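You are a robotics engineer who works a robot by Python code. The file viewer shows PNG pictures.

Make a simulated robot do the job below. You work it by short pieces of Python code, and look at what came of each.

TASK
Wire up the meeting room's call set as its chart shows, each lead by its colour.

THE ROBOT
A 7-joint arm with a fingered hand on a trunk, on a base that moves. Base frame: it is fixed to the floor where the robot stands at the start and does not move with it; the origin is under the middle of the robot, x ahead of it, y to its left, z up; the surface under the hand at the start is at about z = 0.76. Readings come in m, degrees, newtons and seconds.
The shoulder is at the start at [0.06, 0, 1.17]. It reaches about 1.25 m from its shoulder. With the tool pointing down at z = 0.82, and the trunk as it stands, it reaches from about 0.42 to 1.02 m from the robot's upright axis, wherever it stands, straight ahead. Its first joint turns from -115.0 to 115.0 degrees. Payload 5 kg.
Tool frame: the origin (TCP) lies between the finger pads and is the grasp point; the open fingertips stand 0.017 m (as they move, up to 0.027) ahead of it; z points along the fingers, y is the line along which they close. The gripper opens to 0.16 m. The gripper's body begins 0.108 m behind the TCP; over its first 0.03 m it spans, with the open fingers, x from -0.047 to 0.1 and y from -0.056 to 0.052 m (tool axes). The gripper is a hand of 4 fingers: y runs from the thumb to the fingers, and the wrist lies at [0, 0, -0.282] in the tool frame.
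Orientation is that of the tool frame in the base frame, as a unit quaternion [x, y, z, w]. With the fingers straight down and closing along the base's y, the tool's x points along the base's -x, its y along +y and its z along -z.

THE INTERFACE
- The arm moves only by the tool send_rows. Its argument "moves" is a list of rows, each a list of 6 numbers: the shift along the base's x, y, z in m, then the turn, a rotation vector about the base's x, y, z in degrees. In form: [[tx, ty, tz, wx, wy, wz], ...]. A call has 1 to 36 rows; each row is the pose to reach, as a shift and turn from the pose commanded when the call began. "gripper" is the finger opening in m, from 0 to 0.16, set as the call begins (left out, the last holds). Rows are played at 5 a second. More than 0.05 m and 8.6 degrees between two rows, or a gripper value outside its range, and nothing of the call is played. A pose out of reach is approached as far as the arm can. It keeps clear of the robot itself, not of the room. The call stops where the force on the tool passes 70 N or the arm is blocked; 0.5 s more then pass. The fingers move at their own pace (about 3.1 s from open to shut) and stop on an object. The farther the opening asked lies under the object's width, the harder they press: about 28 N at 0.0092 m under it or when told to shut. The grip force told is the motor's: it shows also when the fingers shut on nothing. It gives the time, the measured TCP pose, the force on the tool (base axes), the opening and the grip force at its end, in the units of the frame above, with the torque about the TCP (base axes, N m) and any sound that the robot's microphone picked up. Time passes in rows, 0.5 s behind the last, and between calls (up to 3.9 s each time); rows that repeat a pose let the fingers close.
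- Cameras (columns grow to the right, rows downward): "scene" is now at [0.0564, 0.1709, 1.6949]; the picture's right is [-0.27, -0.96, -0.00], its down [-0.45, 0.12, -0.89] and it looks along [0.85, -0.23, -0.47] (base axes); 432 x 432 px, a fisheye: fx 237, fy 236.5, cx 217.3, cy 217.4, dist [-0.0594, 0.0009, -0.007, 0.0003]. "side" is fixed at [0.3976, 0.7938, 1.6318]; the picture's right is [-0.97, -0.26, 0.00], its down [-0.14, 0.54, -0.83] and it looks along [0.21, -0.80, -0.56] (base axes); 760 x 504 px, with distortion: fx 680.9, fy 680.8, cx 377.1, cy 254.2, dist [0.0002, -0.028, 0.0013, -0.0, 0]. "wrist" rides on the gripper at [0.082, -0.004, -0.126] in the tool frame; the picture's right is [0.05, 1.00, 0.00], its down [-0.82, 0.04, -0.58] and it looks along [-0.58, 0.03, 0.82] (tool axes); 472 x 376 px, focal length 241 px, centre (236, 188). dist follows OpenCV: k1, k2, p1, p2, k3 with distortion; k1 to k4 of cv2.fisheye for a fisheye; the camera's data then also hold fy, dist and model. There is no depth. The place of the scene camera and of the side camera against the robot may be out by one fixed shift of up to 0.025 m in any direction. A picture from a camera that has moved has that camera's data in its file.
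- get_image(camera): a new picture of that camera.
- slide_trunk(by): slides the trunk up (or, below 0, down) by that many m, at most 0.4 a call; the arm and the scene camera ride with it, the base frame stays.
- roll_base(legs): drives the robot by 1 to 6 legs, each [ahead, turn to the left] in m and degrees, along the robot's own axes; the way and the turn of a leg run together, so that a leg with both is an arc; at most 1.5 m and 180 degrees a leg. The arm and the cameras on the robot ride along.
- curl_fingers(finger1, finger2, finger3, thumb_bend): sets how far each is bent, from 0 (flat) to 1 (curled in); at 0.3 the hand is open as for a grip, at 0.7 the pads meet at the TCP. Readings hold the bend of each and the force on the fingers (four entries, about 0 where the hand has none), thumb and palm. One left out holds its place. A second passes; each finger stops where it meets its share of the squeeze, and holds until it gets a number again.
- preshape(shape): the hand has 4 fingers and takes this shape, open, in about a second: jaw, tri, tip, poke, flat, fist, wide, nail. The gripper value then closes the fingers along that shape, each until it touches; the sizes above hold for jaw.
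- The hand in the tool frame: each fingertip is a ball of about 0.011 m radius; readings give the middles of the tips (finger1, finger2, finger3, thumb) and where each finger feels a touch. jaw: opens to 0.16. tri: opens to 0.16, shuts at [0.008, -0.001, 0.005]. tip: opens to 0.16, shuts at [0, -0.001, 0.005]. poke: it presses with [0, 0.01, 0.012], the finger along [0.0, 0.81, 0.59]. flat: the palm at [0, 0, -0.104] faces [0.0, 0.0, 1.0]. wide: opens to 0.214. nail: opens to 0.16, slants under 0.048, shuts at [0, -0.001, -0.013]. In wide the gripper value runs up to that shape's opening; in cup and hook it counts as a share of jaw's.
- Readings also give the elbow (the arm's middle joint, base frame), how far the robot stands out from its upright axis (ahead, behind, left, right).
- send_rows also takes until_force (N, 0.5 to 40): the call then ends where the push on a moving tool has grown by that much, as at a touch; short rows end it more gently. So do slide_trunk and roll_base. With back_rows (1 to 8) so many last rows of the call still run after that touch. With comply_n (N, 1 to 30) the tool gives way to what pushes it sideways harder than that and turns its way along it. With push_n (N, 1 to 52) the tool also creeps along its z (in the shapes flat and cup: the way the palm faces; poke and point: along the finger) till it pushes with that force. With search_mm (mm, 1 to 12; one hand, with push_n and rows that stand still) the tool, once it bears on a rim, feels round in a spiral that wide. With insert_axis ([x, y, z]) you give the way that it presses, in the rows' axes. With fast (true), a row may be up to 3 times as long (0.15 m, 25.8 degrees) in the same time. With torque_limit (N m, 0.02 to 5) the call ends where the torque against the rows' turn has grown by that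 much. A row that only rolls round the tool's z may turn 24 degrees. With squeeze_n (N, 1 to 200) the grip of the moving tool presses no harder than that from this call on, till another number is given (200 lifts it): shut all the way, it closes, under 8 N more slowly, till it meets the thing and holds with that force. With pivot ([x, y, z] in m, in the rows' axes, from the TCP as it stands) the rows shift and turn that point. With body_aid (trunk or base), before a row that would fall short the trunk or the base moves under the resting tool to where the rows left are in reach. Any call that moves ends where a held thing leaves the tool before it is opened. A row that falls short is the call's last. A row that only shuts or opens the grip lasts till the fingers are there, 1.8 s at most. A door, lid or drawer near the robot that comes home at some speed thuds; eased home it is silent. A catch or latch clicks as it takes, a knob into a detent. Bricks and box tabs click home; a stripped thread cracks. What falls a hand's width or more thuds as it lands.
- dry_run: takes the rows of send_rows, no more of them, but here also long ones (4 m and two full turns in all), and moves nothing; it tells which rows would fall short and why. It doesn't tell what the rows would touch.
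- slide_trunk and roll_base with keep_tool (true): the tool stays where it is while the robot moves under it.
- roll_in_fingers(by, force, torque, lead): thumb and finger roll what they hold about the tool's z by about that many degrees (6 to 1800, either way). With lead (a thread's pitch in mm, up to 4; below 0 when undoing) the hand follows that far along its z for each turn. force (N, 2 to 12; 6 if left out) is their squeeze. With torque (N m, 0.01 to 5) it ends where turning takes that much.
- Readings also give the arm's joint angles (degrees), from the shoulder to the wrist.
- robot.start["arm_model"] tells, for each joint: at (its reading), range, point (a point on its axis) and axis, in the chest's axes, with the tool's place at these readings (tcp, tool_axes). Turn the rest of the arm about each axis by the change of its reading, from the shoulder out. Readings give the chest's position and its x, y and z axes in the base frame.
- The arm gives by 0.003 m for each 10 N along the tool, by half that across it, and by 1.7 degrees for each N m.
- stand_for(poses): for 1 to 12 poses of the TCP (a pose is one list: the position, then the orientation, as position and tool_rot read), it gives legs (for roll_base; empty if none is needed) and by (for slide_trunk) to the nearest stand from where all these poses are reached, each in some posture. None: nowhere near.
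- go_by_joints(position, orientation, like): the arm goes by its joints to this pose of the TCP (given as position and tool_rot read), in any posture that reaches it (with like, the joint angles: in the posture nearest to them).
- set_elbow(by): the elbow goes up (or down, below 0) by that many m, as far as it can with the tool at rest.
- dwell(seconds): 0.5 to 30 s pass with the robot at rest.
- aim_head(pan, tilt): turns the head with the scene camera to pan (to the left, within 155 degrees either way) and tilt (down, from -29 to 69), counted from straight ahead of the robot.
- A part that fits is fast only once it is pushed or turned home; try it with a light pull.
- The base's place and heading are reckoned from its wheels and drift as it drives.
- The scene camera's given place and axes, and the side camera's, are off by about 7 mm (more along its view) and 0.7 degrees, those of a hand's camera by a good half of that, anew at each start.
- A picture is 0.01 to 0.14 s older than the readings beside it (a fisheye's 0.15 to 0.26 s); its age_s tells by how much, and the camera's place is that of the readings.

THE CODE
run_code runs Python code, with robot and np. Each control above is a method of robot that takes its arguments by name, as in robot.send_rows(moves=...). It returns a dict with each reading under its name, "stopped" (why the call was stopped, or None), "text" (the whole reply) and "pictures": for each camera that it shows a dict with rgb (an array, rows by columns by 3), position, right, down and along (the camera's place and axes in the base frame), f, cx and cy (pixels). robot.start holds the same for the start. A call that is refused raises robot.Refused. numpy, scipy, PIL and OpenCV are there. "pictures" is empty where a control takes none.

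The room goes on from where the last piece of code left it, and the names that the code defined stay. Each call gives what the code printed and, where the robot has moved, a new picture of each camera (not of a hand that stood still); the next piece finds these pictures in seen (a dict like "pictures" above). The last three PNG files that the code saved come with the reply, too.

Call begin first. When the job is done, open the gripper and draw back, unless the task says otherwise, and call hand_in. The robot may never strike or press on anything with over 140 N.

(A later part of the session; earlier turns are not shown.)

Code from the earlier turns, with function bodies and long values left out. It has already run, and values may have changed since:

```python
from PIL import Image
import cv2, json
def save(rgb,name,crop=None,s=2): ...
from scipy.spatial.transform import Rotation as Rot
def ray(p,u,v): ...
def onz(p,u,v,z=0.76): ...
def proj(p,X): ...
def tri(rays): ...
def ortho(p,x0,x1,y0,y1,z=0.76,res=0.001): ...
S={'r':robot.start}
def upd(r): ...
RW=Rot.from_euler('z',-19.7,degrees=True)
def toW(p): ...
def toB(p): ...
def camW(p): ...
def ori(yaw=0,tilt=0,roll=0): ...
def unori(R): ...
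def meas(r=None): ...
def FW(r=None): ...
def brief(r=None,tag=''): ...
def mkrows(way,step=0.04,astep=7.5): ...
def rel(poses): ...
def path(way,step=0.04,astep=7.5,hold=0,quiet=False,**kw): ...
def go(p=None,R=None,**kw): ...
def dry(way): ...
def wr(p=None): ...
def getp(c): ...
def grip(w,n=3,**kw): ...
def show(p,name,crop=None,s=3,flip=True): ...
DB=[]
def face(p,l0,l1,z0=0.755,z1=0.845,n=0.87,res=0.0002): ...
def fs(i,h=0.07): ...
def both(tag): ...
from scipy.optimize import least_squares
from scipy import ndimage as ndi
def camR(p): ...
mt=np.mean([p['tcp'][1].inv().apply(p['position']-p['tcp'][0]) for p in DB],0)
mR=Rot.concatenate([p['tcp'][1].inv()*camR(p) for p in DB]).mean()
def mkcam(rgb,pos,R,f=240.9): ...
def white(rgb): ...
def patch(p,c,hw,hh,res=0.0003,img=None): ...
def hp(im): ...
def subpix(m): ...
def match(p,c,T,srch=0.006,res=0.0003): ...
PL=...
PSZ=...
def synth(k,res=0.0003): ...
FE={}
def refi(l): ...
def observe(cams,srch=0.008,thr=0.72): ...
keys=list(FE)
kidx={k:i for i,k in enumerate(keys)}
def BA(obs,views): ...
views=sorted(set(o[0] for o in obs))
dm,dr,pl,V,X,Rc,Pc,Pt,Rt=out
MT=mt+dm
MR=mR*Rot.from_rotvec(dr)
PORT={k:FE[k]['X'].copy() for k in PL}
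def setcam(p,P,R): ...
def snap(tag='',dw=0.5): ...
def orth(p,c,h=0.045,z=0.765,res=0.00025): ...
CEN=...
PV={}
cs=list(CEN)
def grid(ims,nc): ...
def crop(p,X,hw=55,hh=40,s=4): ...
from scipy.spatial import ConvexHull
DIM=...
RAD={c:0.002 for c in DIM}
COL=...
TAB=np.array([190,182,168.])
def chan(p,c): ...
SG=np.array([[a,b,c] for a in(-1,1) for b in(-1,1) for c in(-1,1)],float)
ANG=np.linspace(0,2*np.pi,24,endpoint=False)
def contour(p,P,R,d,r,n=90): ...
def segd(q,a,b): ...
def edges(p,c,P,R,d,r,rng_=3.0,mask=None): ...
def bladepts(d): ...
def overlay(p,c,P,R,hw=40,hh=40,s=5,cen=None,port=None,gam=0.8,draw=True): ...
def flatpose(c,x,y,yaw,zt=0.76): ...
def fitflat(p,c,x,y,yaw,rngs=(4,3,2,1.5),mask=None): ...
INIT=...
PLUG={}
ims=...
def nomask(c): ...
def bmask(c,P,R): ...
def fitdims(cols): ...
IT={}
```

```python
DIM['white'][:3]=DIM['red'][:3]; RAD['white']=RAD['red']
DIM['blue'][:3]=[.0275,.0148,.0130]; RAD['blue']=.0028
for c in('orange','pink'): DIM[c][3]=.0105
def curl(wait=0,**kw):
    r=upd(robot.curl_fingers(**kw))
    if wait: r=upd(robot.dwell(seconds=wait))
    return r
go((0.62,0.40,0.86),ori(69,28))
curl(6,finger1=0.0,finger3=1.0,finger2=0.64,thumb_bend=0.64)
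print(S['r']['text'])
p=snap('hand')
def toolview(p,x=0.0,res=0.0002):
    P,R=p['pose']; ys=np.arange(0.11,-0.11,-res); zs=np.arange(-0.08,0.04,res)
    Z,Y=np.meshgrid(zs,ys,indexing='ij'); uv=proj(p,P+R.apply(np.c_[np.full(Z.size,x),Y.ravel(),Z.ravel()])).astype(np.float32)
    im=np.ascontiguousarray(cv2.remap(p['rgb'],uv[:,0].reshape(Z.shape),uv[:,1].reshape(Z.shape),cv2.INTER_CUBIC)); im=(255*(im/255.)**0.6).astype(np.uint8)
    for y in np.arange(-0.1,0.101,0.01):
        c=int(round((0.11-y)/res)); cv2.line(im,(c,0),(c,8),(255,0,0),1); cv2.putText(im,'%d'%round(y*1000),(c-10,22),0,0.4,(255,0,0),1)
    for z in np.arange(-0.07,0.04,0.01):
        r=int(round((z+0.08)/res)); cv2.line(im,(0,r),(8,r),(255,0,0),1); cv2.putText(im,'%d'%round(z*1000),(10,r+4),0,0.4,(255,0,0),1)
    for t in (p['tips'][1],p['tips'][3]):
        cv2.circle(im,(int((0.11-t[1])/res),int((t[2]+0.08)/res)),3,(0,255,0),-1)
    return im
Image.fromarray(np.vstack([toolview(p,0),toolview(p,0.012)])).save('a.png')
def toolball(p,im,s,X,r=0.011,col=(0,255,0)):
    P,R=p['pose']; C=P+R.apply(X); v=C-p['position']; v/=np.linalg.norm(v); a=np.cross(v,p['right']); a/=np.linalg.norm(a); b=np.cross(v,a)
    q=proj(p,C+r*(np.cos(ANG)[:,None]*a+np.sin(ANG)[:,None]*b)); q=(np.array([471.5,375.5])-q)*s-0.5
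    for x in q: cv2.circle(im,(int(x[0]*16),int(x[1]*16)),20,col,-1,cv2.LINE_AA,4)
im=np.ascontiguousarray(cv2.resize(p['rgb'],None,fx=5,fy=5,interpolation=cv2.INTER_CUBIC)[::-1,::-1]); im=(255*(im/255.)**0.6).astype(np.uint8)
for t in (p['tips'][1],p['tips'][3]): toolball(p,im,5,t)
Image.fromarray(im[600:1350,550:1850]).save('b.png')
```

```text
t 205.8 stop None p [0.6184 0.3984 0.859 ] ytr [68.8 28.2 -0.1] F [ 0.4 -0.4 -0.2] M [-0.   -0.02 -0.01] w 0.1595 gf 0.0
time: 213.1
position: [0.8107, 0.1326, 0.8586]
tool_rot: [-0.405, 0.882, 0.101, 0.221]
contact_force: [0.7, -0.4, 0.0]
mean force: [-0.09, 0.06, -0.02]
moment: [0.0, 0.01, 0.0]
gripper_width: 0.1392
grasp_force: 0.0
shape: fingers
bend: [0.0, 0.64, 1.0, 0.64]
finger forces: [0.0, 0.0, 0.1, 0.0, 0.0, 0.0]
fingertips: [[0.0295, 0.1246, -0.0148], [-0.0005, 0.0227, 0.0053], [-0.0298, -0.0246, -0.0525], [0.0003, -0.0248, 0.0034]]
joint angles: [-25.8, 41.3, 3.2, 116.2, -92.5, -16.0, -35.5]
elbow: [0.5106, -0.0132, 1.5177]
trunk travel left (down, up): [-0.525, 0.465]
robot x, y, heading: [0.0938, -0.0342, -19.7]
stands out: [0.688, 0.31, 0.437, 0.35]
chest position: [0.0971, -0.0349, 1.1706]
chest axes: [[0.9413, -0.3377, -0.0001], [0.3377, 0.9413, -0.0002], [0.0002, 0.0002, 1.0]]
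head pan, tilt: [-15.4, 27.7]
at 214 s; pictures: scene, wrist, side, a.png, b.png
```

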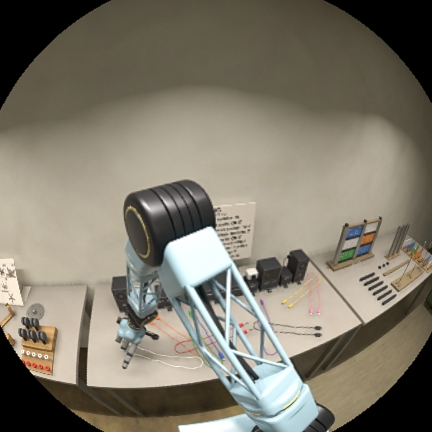

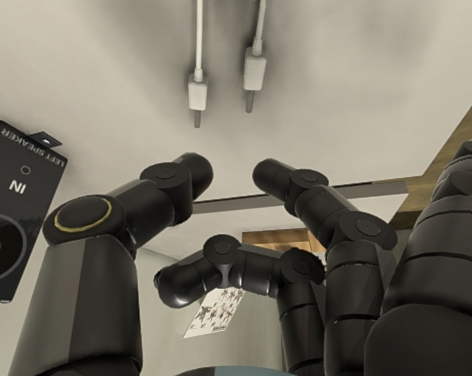

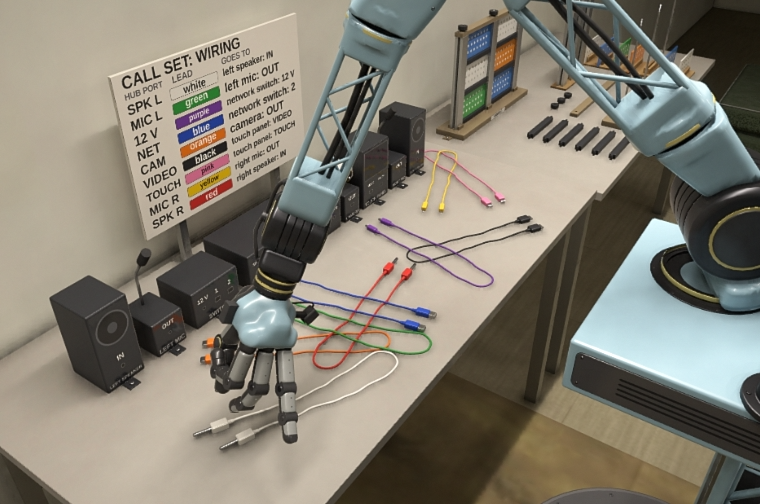

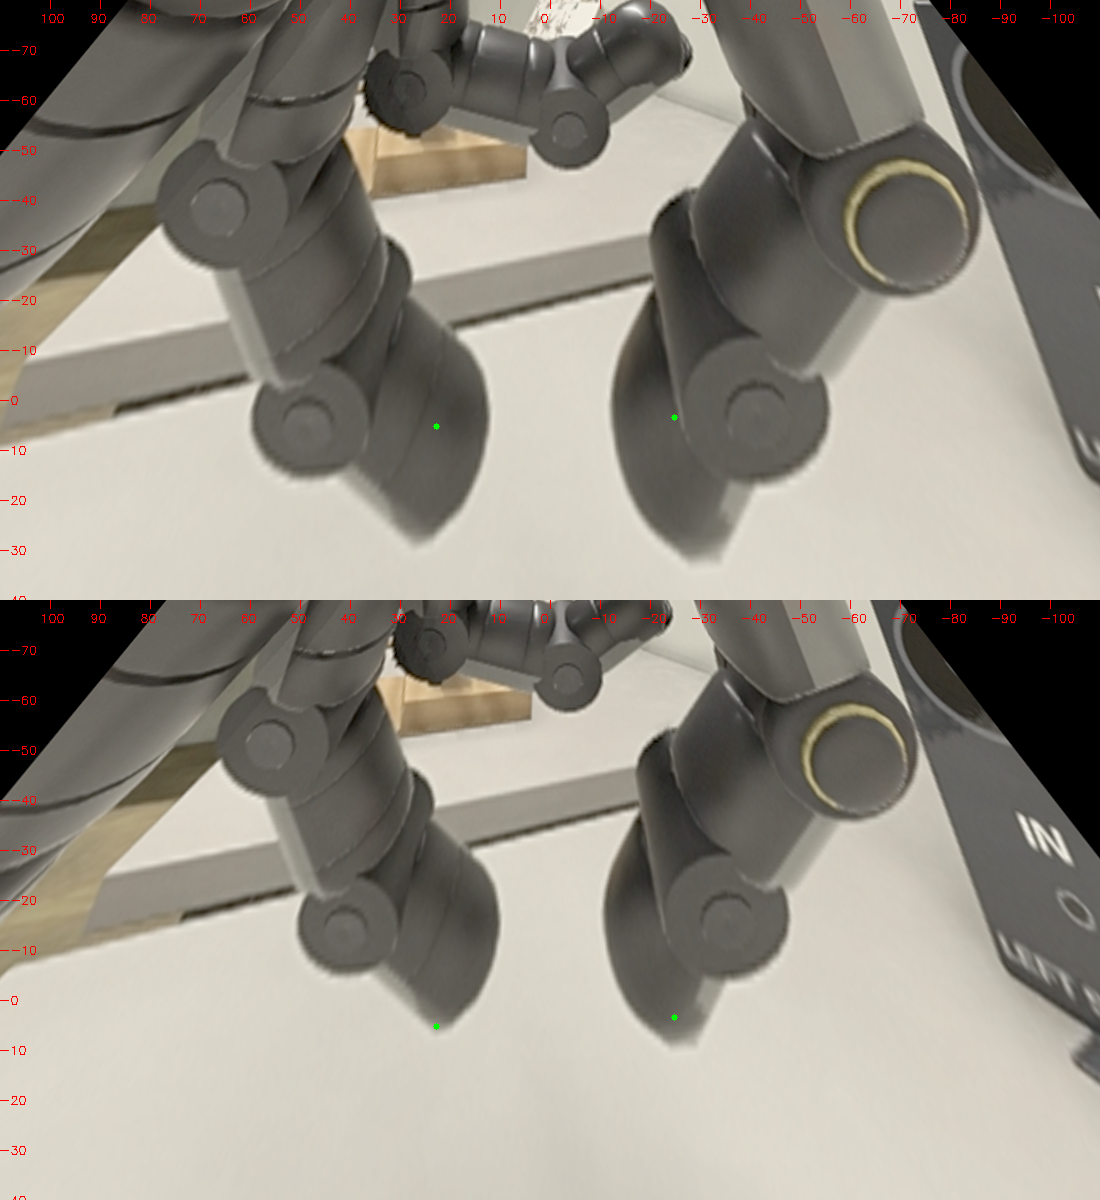

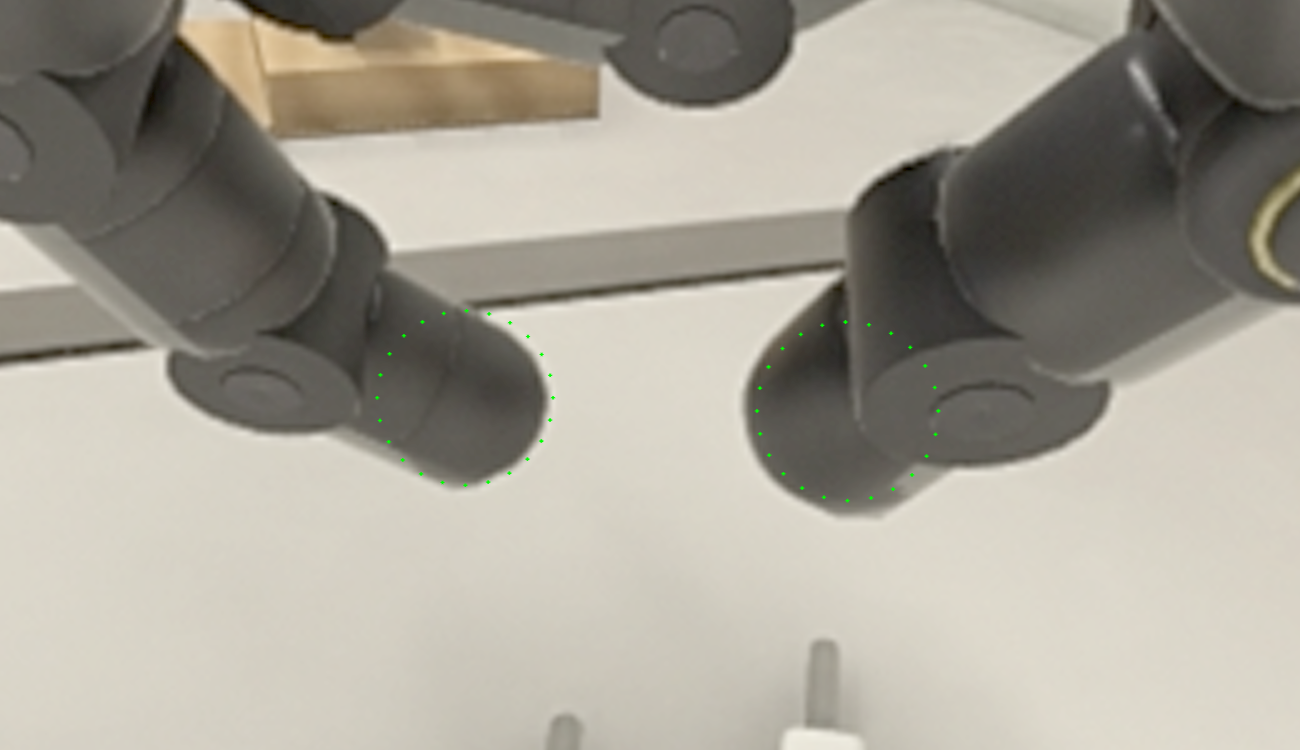

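```python
PC=np.array([0,0,0.005])
_chan=chan
def chan(p,c):
    if c=='white': return p['rgb'].astype(np.float32)[...,2]
    return _chan(p,c)
def graspose(c,v,s=-0.005,tilt=31,dz=0.0,dyaw=0,lat=0):
    R=ori(v[2]+dyaw,tilt); d=Rot.from_euler('z',v[2],degrees=True).apply([-DIM[c][0]-s,lat,0])
    pin=np.array([v[0]+d[0],v[1]+d[1],0.7725+dz]); return pin-R.apply(PC),R
def goto_true(P,R=None,p=None,**kw):
    # move so that the tool, last seen at p['pose'], ends at P (and R)
    p=p or DB[-1]; Pn=S['cmd'][0]+(np.array(P)-p['pose'][0])-(S['cmd'][0]-p['cmd'][0])
    Rn=S['cmd'][1] if R is None else R*p['pose'][1].inv()*p['cmd'][1]
    return go(Pn,Rn,**kw)
def full(p,s=2.5,gam=0.8):
    im=np.ascontiguousarray(cv2.resize(p['rgb'],None,fx=s,fy=s,interpolation=cv2.INTER_CUBIC)[::-1,::-1]); return (255*(im/255.)**gam).astype(np.uint8)
c='white'; v=np.array([0.6100,0.4125,68.])
P,R=graspose(c,v,dz=0.025); go(P,R)
p=snap('pre'); v,e,n=fitflat(p,c,*v); print(v,e,n)
Image.fromarray(overlay(p,c,*flatpose(c,*v),hw=90,hh=70,s=6)).save('a.png')
```

```text
t 214.4 stop None p [0.5972 0.3908 0.8015] ytr [68.1 31.  -0.1] F [ 0.3 -0.3  0.4] M [ 0.01 -0.01 -0.06] w 0.1393 gf 0.1
[ 0.6105  0.4127 69.2096] 0.23855060792464758 67
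at 215 s; pictures: scene, wrist, side, a.png
```

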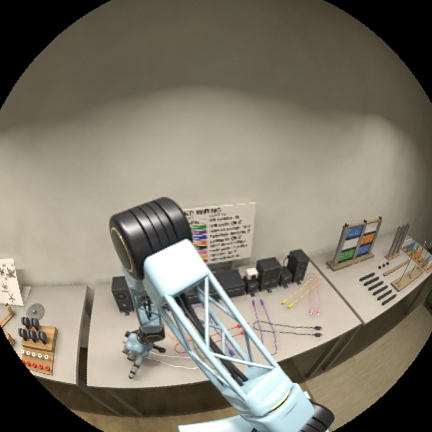

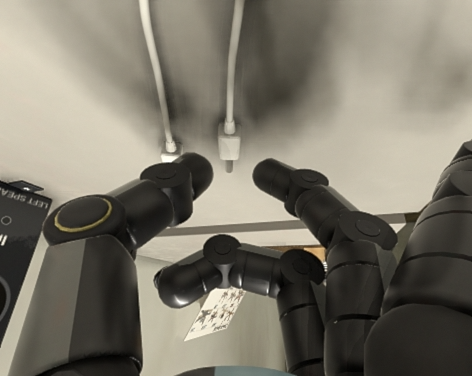

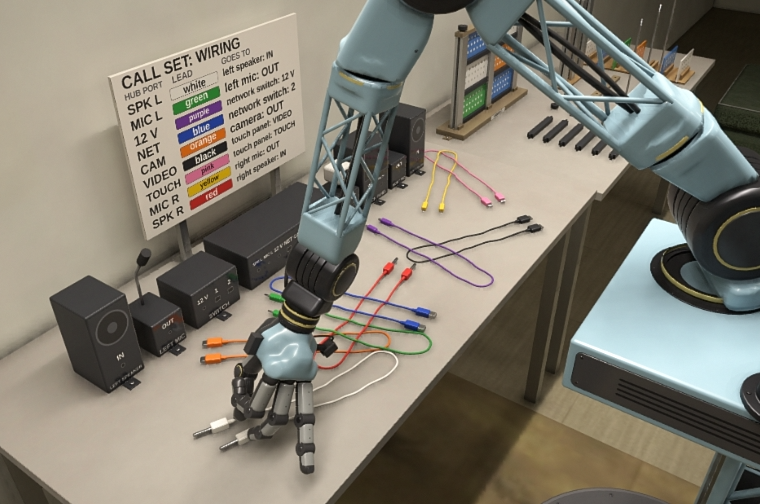

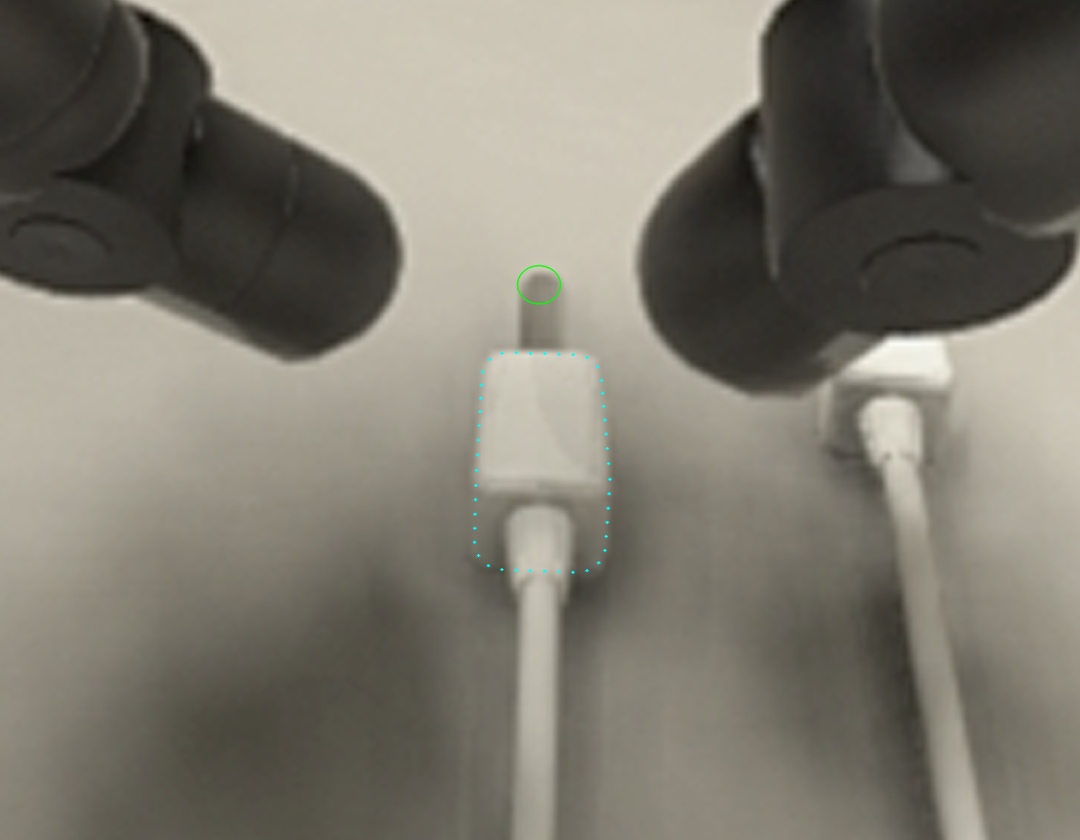

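```python
def mf(r=None):
    r=r or S['r']; return RW.inv().apply(r.get('mean force',r['contact_force']))
P,R=graspose(c,v,dz=0.004); goto_true(P,R,step=0.008,hold=3); print(mf())
for k in range(12):
    r=go(S['cmd'][0]+[0,0,-0.0007],hold=4,quiet=True); f=mf(); print(k,S['cmd'][0][2].round(4),meas()[0],f.round(2),r['finger forces'])
    if f[2]>2.0: break
print(r['text'])
p=snap('touch'); v2,e,n=fitflat(p,c,*v); print(v2,e,n,p['pose'][0])
Image.fromarray(overlay(p,c,*flatpose(c,*v2),hw=90,hh=70,s=6)).save('a.png')
```

```text
t 216.4 stop None p [0.6022 0.389  0.7805] ytr [69.1 30.8  0.1] F [0.2 0.2 0.9] M [-0.01  0.01 -0.02] w 0.1394 gf 0.1
[-0.2132 -0.0869  0.05  ]
0 0.7802 [0.6025 0.3892 0.78  ] [-0.11 -0.11  2.71] [0.0, 0.0, 0.1, 0.1, 1.6, 0.0]
time: 217.7
position: [0.7924, 0.129, 0.78]
tool_rot: [-0.403, 0.875, 0.112, 0.243]
contact_force: [0.6, -0.3, 2.1]
mean force: [-0.14, -0.07, 2.71]
moment: [-0.03, -0.06, 0.03]
gripper_width: 0.1393
grasp_force: 0.5
shape: fingers
bend: [0.0, 0.64, 1.0, 0.64]
finger forces: [0.0, 0.0, 0.1, 0.1, 1.6, 0.0]
fingertips: [[0.0295, 0.1246, -0.0148], [-0.0005, 0.0227, 0.0053], [-0.0298, -0.0246, -0.0525], [0.0003, -0.0248, 0.0034]]
touch: [-, -, -, [0.0082, -0.0274, 0.0201]]
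joint angles: [-29.1, 49.5, -2.0, 117.9, -62.6, -24.2, -66.1]
elbow: [0.5549, 0.011, 1.4602]
joints allow a turn about the tool's z of: [360.0, -150.0]
trunk travel left (down, up): [-0.525, 0.465]
robot x, y, heading: [0.0938, -0.0342, -19.7]
stands out: [0.671, 0.31, 0.424, 0.35]
chest position: [0.097, -0.035, 1.1709]
chest axes: [[0.9413, -0.3377, 0.0], [0.3377, 0.9413, -0.0002], [0.0001, 0.0001, 1.0]]
head pan, tilt: [-15.4, 27.7]
[ 0.6097  0.4136 70.5373] 0.4968968929172187 64 [0.6023 0.3883 0.7806]
at 218 s; pictures: scene, wrist, side, a.png
```

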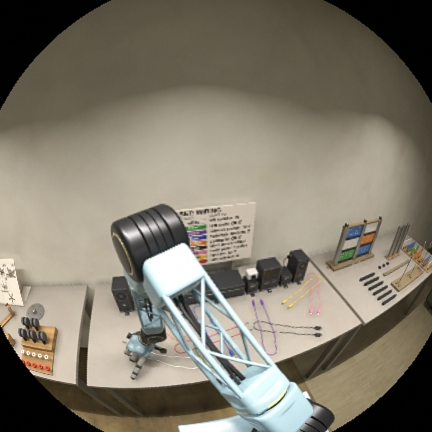

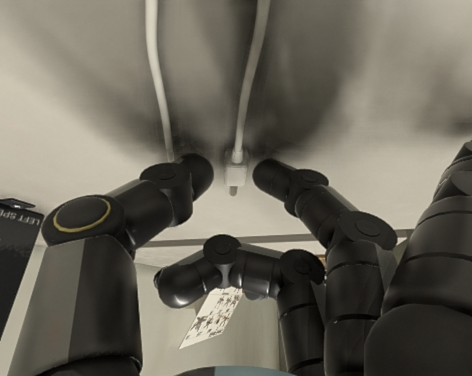

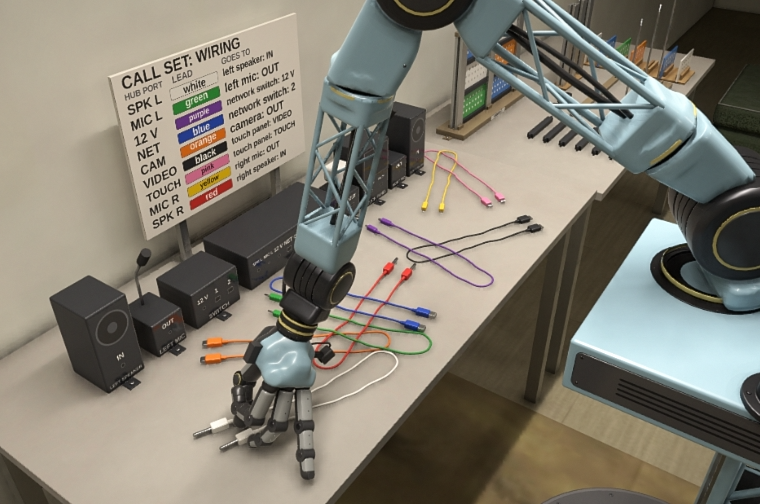

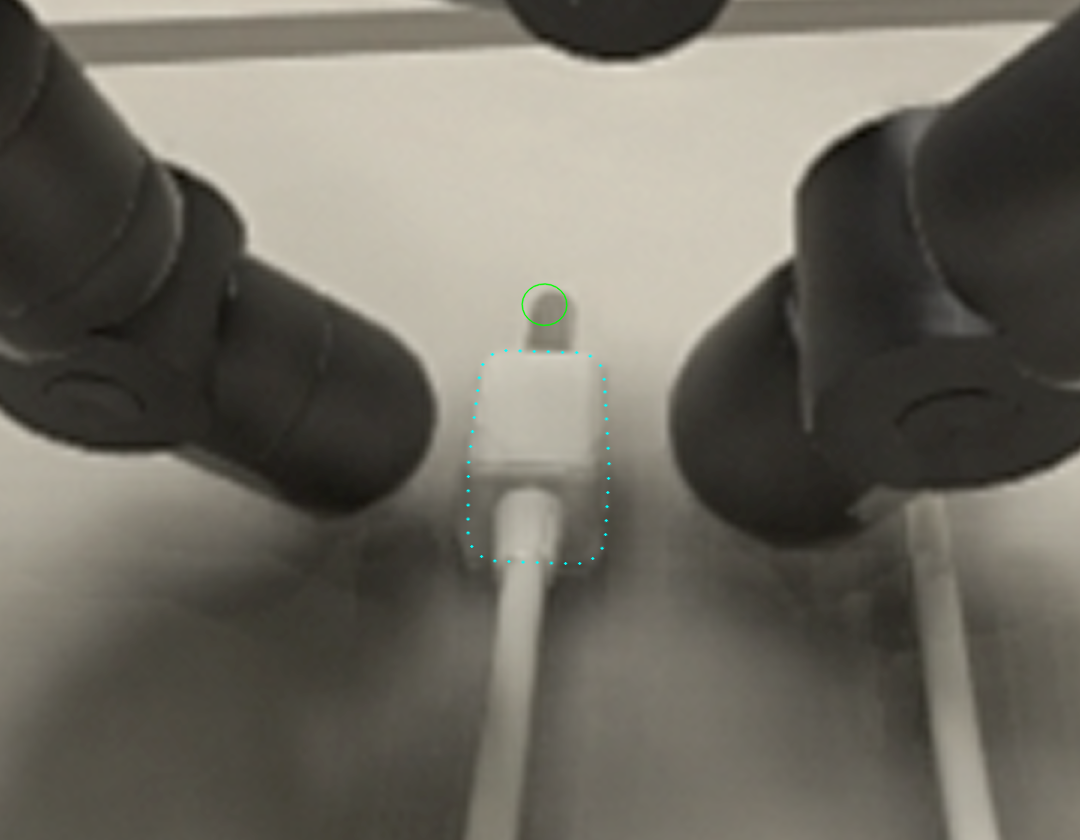

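```python
go(S['cmd'][0]+[0,0,0.0007],hold=2,quiet=True)
r=curl(0,finger2=0.76,thumb_bend=0.76); print(r['bend'],r['finger forces'],r['grasp_force'])
r=upd(robot.dwell(seconds=1.5)); print(r['text'])
p0=snap('closed')
go(S['cmd'][0]+[0,0,0.03],step=0.006); print(S['r']['finger forces'],S['r'].get('touch'),S['r']['fingertips'])
p=snap('lift')
def pc(p,hw=60,hh=50,s=6,gam=0.7):
    P,R=p['pose']; return (255*(crop(p,P+R.apply([-0.005,0,0.012]),hw,hh,s)/255.)**gam).astype(np.uint8)
Image.fromarray(np.hstack([pc(p0),pc(p)])).save('a.png')
```

```text
[0.0, 0.64, 1.0, 0.7] [0.1, 16.0, 0.1, 0.1, 16.4, 0.0] 16.4
time: 221.9
position: [0.7917, 0.1268, 0.7805]
tool_rot: [-0.404, 0.875, 0.114, 0.241]
contact_force: [0.4, -0.1, 1.1]
mean force: [0.9, -0.13, 1.44]
moment: [0.02, 0.03, 0.0]
gripper_width: 0.124
grasp_force: 16.3
shape: fingers
bend: [0.0, 0.64, 1.0, 0.71]
finger forces: [0.0, 16.1, 0.1, 0.0, 16.7, 0.1]
fingertips: [[0.0298, 0.1256, -0.0157], [0.0001, 0.0236, 0.0058], [-0.0298, -0.0246, -0.0525], [0.0003, -0.0091, 0.0017]]
touch: [-, [0.0015, 0.0152, 0.0063], -, [-0.0003, 0.0004, 0.0044]]
joint angles: [-28.8, 49.5, -1.8, 117.8, -63.1, -24.2, -65.7]
elbow: [0.5559, 0.0091, 1.4641]
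trunk travel left (down, up): [-0.525, 0.465]
robot x, y, heading: [0.0938, -0.0342, -19.7]
stands out: [0.663, 0.31, 0.424, 0.35]
chest position: [0.0971, -0.035, 1.1709]
chest axes: [[0.9413, -0.3377, -0.0001], [0.3377, 0.9413, -0.0002], [0.0001, 0.0002, 1.0]]
head pan, tilt: [-15.4, 27.7]
 t 223.9 stop None p [0.605  0.3878 0.8086] ytr [69.3 30.9  0.2] F [-0.7 -0.2 -0.4] M [ 0.02 -0.    0.  ] w 0.1239 gf 15.8
[0.0, 15.7, 0.1, 0.0, 16.2, 0.0] [None, [0.0005, 0.0155, 0.0056], None, [0.0001, 0.0008, 0.0041]] [[0.0298, 0.1256, -0.0157], [0.0001, 0.0236, 0.0058], [-0.0298, -0.0246, -0.0525], [0.0003, -0.0091, 0.0017]]
at 224 s; pictures: scene, wrist, side, a.png
```

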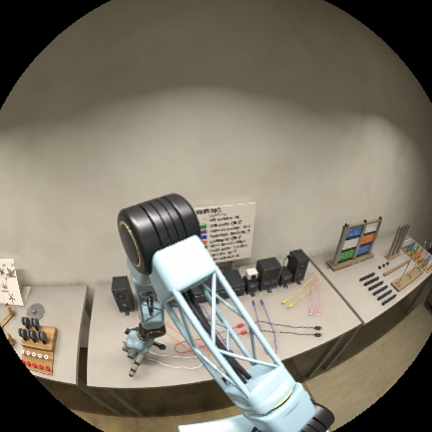

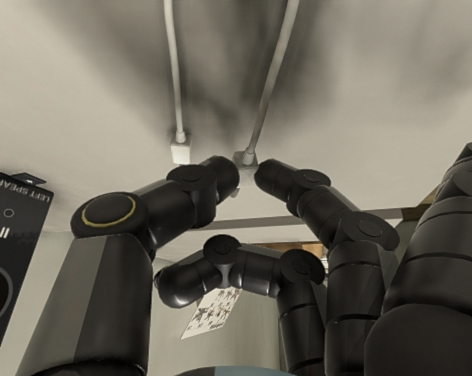

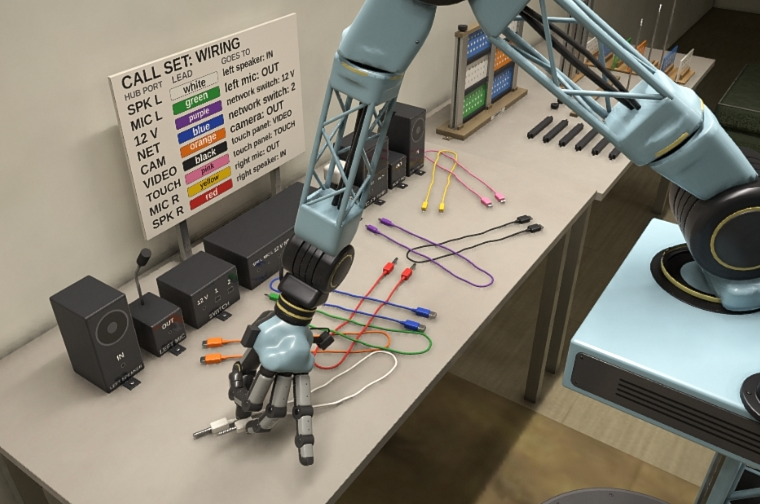

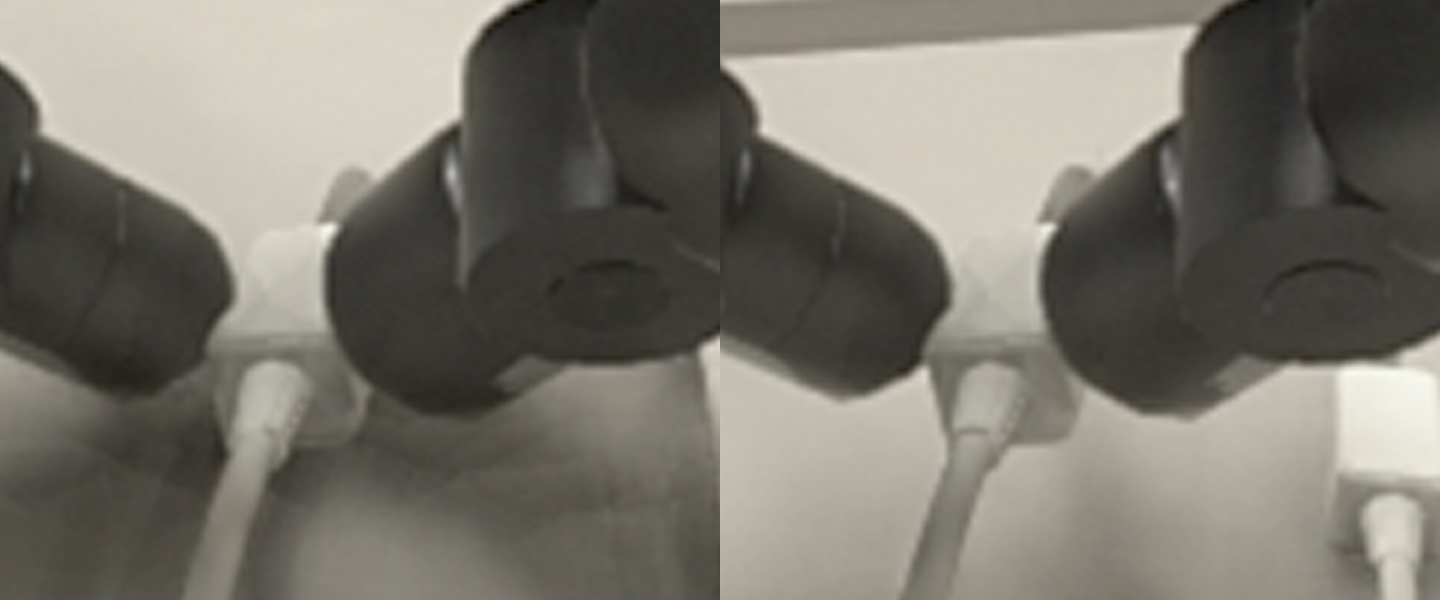

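```python
go(S['cmd'][0]+[0,0,-0.029],step=0.006,hold=2)
curl(0.5,finger2=0.63,thumb_bend=0.63); print(S['r']['bend'],S['r']['fingertips'])
go(S['cmd'][0]+[0,0,0.025],step=0.008)
p=snap('pre')
v,e,n=fitflat(p,c,v[0]-0.002,v[1]+0.001,v[2]-8,rngs=(6,4,3,2,1.5)); print(v,e,n)
Image.fromarray(overlay(p,c,*flatpose(c,*v),hw=70,hh=60,s=6)).save('a.png')
```

```text
t 226.2 stop None p [0.6021 0.3873 0.7804] ytr [69.3 30.9  0.2] F [-0.1  0.1 -0.2] M [ 0.01  0.   -0.02] w 0.124 gf 16.0
[0.0, 0.63, 1.0, 0.63] [[0.0298, 0.1256, -0.0157], [0.0001, 0.0239, 0.0055], [-0.0298, -0.0246, -0.0525], [0.0006, -0.0274, 0.0039]]
 t 229.3 stop None p [0.6044 0.3873 0.8037] ytr [69.3 30.9  0.3] F [-0.7 -0.7 -0.7] M [ 0.01 -0.02  0.01] w 0.1422 gf 0.1
[ 0.6079  0.4115 62.6124] 0.19576151537262637 65
at 230 s; pictures: scene, wrist, side, a.png
```

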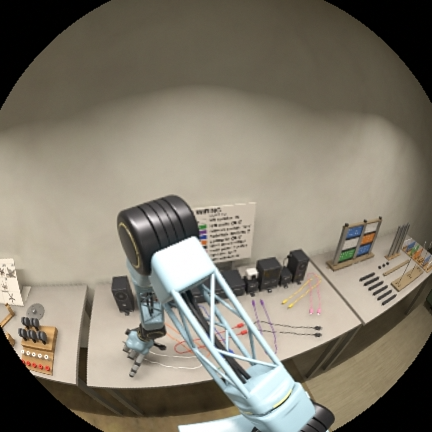

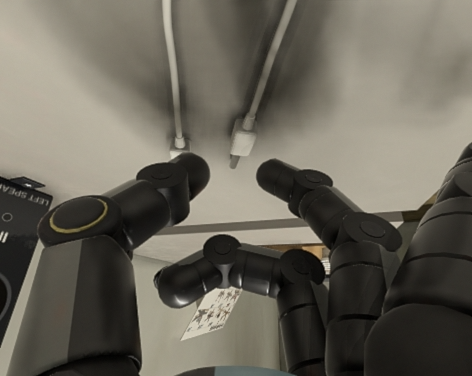

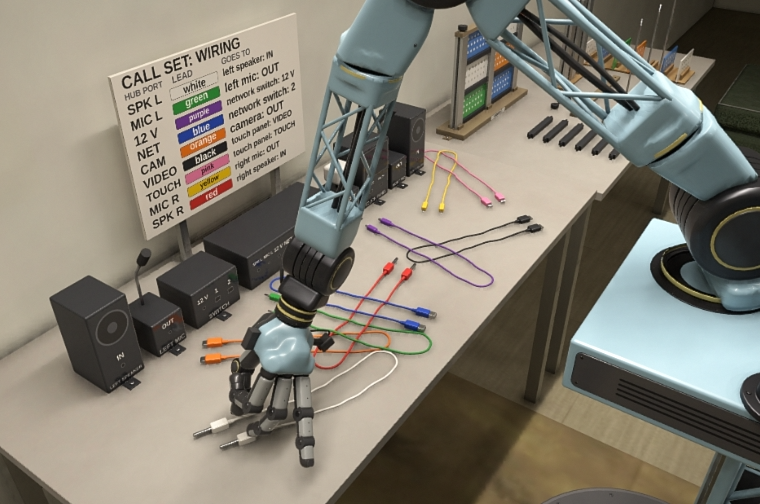

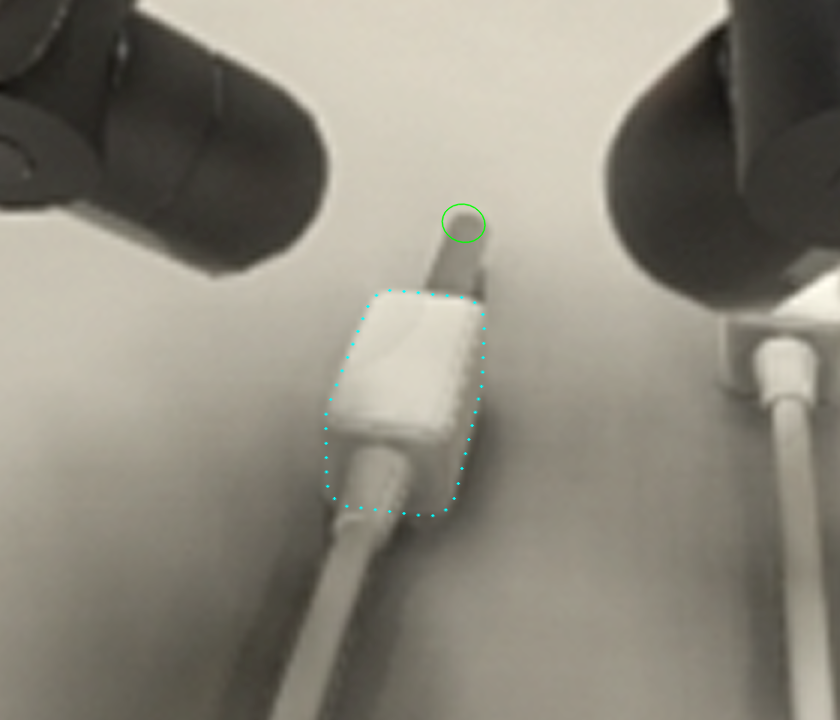

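```python
ZT=0.7805  # TCP height at which the thumb nail meets the table (tilt 31)
def graspose(c,v,s=-0.007,tilt=31,dz=0.0,dyaw=0,lat=0,roll=0):
    R=ori(v[2]+dyaw,tilt,roll); d=Rot.from_euler('z',v[2],degrees=True).apply([-DIM[c][0]-s,lat,0])
    P=np.array([v[0]+d[0],v[1]+d[1],0])-R.apply(PC); P[2]=ZT+dz; return P,R
def touchdown(maxn=12,step=0.0005,thr=0.9):
    for k in range(maxn):
        r=go(S['cmd'][0]+[0,0,-step],hold=4,quiet=True); f=mf()
        if f[2]>thr: break
    print('touchdown',k,meas()[0],f.round(2),r['finger forces'],r.get('touch')); return f
def fstat(tag=''):
    r=S['r']; print(tag,'bend',r['bend'],'ff',r['finger forces'],'tips',r['fingertips'][1],r['fingertips'][3],'touch',r.get('touch'),'F',mf().round(1))
curl(0,finger2=0.64,thumb_bend=0.64)
P,R=graspose(c,v,dz=0.002); goto_true(P,R,step=0.008,hold=2,p=p)
touchdown(); go(S['cmd'][0]+[0,0,0.0005],hold=1,quiet=True)
pa=snap('down')
for b in (0.655,0.665,0.675,0.685,0.695):
    curl(0.5,finger2=b,thumb_bend=b); fstat(b)
p0=snap('closed')
Image.fromarray(np.hstack([pc(pa),pc(p0)])).save('a.png')
```

```text
t 231.7 stop None p [0.5981 0.3905 0.7839] ytr [62.8 31.1  0.1] F [ 0.4 -0.6  0.8] M [ 0.02 -0.    0.03] w 0.1407 gf 0.0
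touchdown 7 [0.5964 0.392  0.7805] [ 0.32 -0.29  2.6 ] [0.1, 0.1, 0.1, 0.0, 1.5, 0.0] [None, None, None, [0.0077, -0.0274, 0.0188]]
0.655 bend [0.0, 0.65, 1.0, 0.66] ff [0.0, 0.0, 0.1, 0.0, 1.9, 0.0] tips [0.0001, 0.0214, 0.006] [-0.0005, -0.021, 0.0038] touch [None, None, None, [0.0081, -0.0227, 0.0195]] F [ 0.1 -0.4  1. ]
0.665 bend [0.0, 0.65, 1.0, 0.68] ff [0.0, 1.0, 0.0, 0.0, 2.1, 0.0] tips [0.0005, 0.0201, 0.0059] [0.0001, -0.0172, 0.0042] touch [None, [0.0007, 0.0096, 0.0065], None, [0.0037, -0.0116, 0.013]] F [ 0.9 -0.4  2.5]
0.675 bend [0.0, 0.7, 1.0, 0.62] ff [0.0, 1.4, 0.0, 0.0, 1.5, 0.0] tips [-0.0006, 0.0127, 0.004] [-0.0002, -0.0231, 0.0018] touch [None, [0.0007, 0.0041, 0.0026], None, [-0.0011, -0.0108, 0.0018]] F [-0.1  0.1  0.7]
0.685 bend [0.0, 0.68, 1.0, 0.67] ff [0.1, 0.3, 0.0, 0.0, 2.6, 0.1] tips [-0.0001, 0.0164, 0.0037] [0.0003, -0.0205, 0.0054] touch [None, [0.0, 0.0061, 0.0041], None, [0.0071, -0.0222, 0.0173]] F [ 0.6 -0.7  1.9]
0.695 bend [0.0, 0.65, 1.0, 0.7] ff [0.0, 8.0, 0.0, 0.0, 9.6, 0.0] tips [-0.0001, 0.018, 0.0096] [0.0008, -0.0147, 0.0061] touch [None, [0.0015, 0.01, 0.01], None, [0.0001, -0.006, 0.0075]] F [ 1.2 -0.9  5.6]
at 252 s; pictures: scene, wrist, side, a.png
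```

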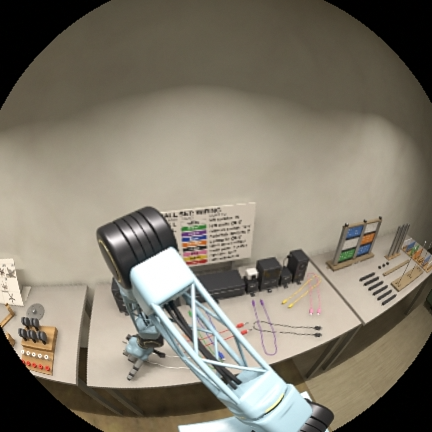

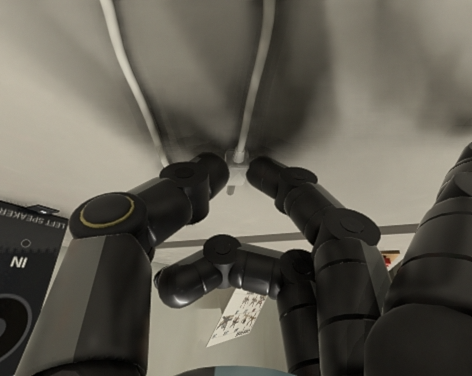

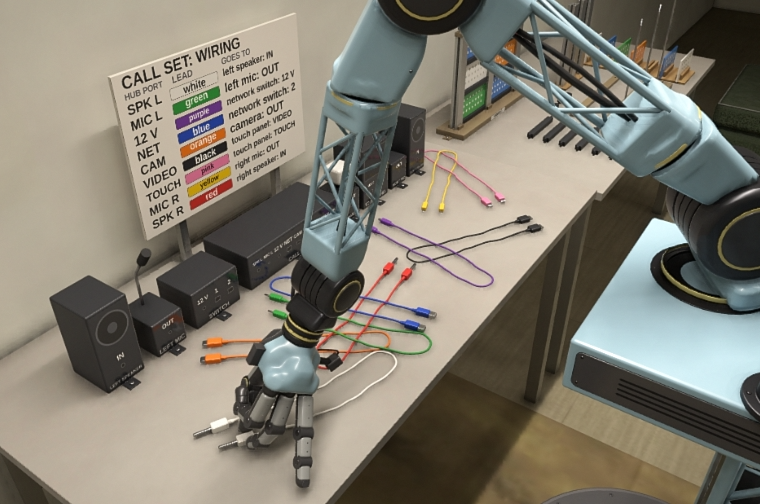

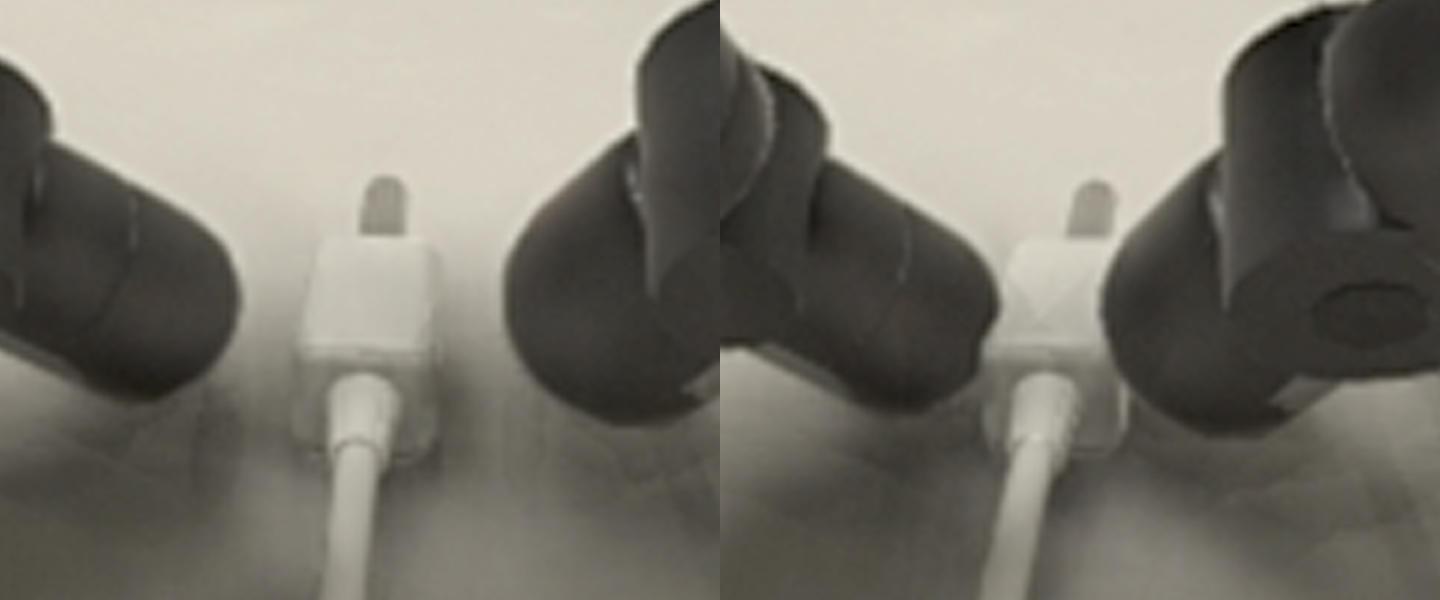

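```python
curl(0.5,finger2=0.63,thumb_bend=0.63); fstat('open')
go(S['cmd'][0]+[0,0,0.025],step=0.008,quiet=True)
r=upd(robot.send_rows(moves=[[0,0,0,0,0,0]],gripper=0.01)); fstat('g'); print(r['time'],r['shape'],r['gripper_width'])
curl(0,finger3=1.0); fstat('c'); print(S['r']['time'])
curl(1,finger3=1.0); fstat('c')
r=upd(robot.send_rows(moves=[[0,0,0,0,0,0]],gripper=0.026)); fstat('g'); print(r['time'],r['shape'],r['gripper_width'])
curl(1,finger3=1.0); fstat('c'); print(S['r']['time'])
p=snap('pre')
v,e,n=fitflat(p,c,*v,rngs=(6,4,3,2,1.5)); print(v,e,n)
Image.fromarray(overlay(p,c,*flatpose(c,*v),hw=70,hh=60,s=5)).save('a.png')
```

```text
open bend [0.0, 0.65, 1.0, 0.63] ff [0.0, 0.0, 0.0, 0.0, 3.2, 0.0] tips [0.0004, 0.0184, 0.0082] [-0.001, -0.028, 0.006] touch [None, None, None, [0.0079, -0.0316, 0.0201]] F [-1.6  0.8  5.7]
g bend [0.03, 0.68, 0.02, 0.68] ff [0.0, 0.1, 0.1, 0.0, 0.0, 0.0] tips [-0.0003, 0.0152, 0.0069] [0.0004, -0.017, 0.0035] touch None F [0.1 0.2 0.1]
256.8 tip 0.0083
c bend [0.02, 0.67, 0.37, 0.68] ff [0.0, 0.1, 0.1, 0.1, 0.0, 0.0] tips [-0.0001, 0.016, 0.0069] [0.0004, -0.017, 0.0035] touch None F [ 0.1 -0.1 -0. ]
258.1
c bend [0.02, 0.67, 0.83, 0.68] ff [0.1, 0.0, 0.0, 0.0, 0.1, 0.0] tips [-0.0001, 0.016, 0.0069] [0.0004, -0.017, 0.0035] touch None F [ 0.1 -0.2  0.1]
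g bend [0.02, 0.63, 0.04, 0.64] ff [0.1, 0.1, 0.0, 0.1, 0.0, 0.0] tips [-0.0006, 0.0231, 0.0069] [0.0003, -0.0256, 0.0039] touch None F [-0.   0.   0.1]
261.3 tip 0.0246
c bend [0.02, 0.63, 0.6, 0.64] ff [0.0, 0.0, 0.0, 0.0, 0.0, 0.0] tips [-0.0006, 0.0231, 0.0069] [0.0003, -0.0256, 0.0039] touch None F [ 0.  -0.1 -0.2]
263.6
[ 0.6084  0.4132 58.6868] 0.20379858020348157 72
at 264 s; pictures: scene, wrist, side, a.png
```

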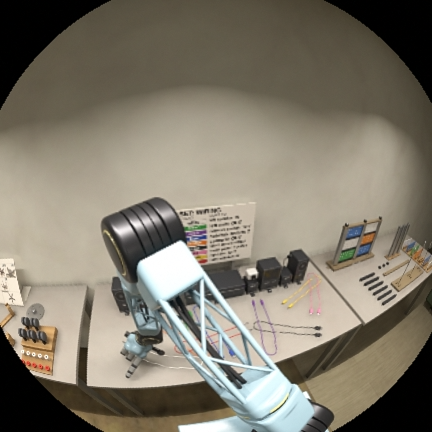

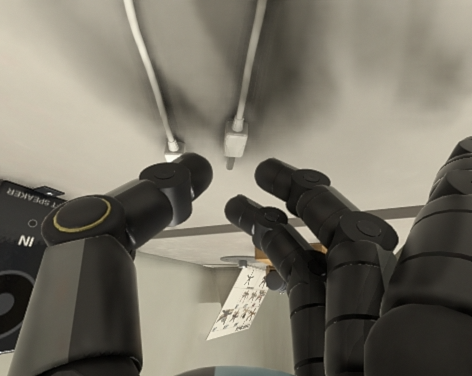

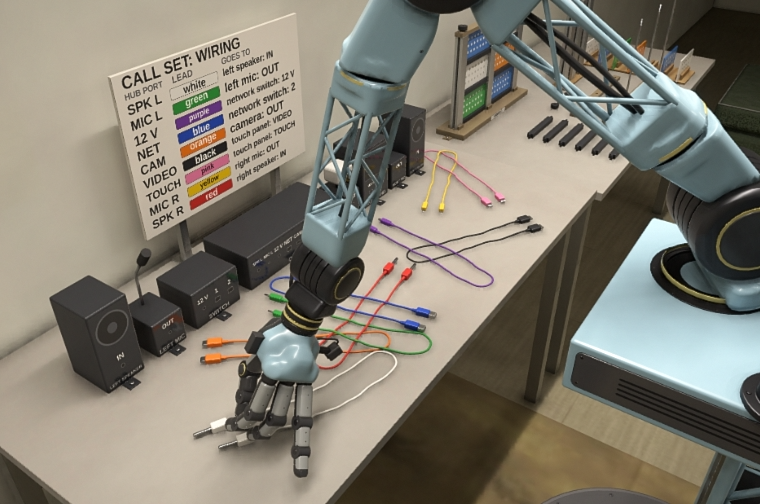

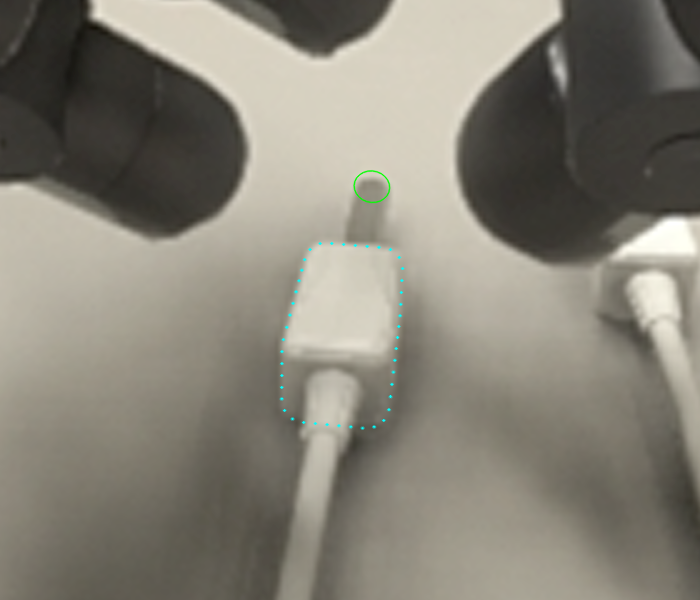

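```python
grip(0.026,3)
P,R=graspose(c,v,dz=0.002); goto_true(P,R,step=0.008,hold=2,p=p)
touchdown(); go(S['cmd'][0]+[0,0,0.0008],hold=1,quiet=True)
pa=snap('down')
grip(0.0,6); fstat('g')
p0=snap('closed')
go(S['cmd'][0]+[0,0,0.03],step=0.006); fstat('lift')
p1=snap('lift')
curl(0,finger3=1.0)
for k in range(8):
    upd(robot.dwell(seconds=0.5)); print(S['r']['bend'],S['r']['finger forces'])
fstat('curled')
p2=snap('lift')
Image.fromarray(grid([pc(x,s=5) for x in(pa,p0,p1,p2)],2)).save('a.png')
```

```text
t 266.1 stop None p [0.5945 0.3942 0.7828] ytr [58.3 31.  -0. ] F [-0.6  0.5 -0.2] M [0.04 0.   0.01] w 0.0247 gf 0.0
touchdown 6 [0.5951 0.3938 0.7803] [-0.16  0.02  2.23] [0.0, 0.1, 0.1, 0.1, 2.2, 0.0] [None, None, None, [0.0075, -0.0297, 0.0199]]
g bend [0.13, 0.68, 0.22, 0.67] ff [1.9, 24.4, 0.0, 0.0, 24.0, 0.1] tips [0.0001, 0.015, 0.0061] [-0.0001, -0.0169, 0.0035] touch [[0.0345, 0.1117, 0.0042], [0.0001, 0.0066, 0.0067], None, [0.0009, -0.0087, 0.0049]] F [-0.2  0.2  1. ]
 t 279.2 stop None p [0.5954 0.3936 0.8103] ytr [58.5 30.9  0.1] F [-0.2  1.3  0.3] M [ 0.   -0.01  0.01] w 0.0104 gf 13.3
lift bend [0.22, 0.68, 0.27, 0.67] ff [0.1, 12.5, 0.1, 0.0, 12.2, 0.1] tips [0.0001, 0.015, 0.0061] [-0.0003, -0.0178, 0.0039] touch [None, [0.0007, 0.0068, 0.0057], None, [0.001, -0.0083, 0.0048]] F [-0.2  1.3  0.3]
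[0.27, 0.68, 0.55, 0.67] [0.1, 12.3, 0.0, 0.0, 12.2, 0.1]
[0.27, 0.68, 0.55, 0.67] [0.0, 12.4, 0.1, 0.1, 12.2, 0.1]
[0.27, 0.68, 0.55, 0.67] [0.1, 12.4, 0.0, 0.0, 12.3, 0.0]
[0.27, 0.68, 0.55, 0.67] [0.0, 12.4, 0.1, 0.0, 12.3, 0.0]
[0.27, 0.68, 0.55, 0.67] [0.0, 12.4, 0.0, 0.1, 12.3, 0.0]
[0.27, 0.68, 0.55, 0.67] [0.0, 12.4, 0.0, 0.0, 12.3, 0.1]
[0.27, 0.68, 0.55, 0.67] [0.1, 12.4, 0.0, 0.0, 12.3, 0.0]
[0.27, 0.68, 0.55, 0.67] [0.1, 12.4, 0.1, 0.1, 12.3, 0.1]
curled bend [0.27, 0.68, 0.55, 0.67] ff [0.1, 12.4, 0.1, 0.1, 12.3, 0.1] tips [0.0001, 0.015, 0.0061] [-0.0003, -0.0178, 0.0039] touch [None, [0.0002, 0.0079, 0.0058], None, [0.0008, -0.0076, 0.0054]] F [ 0.  -0.2  0.1]
at 286 s; pictures: scene, wrist, side, a.png
```

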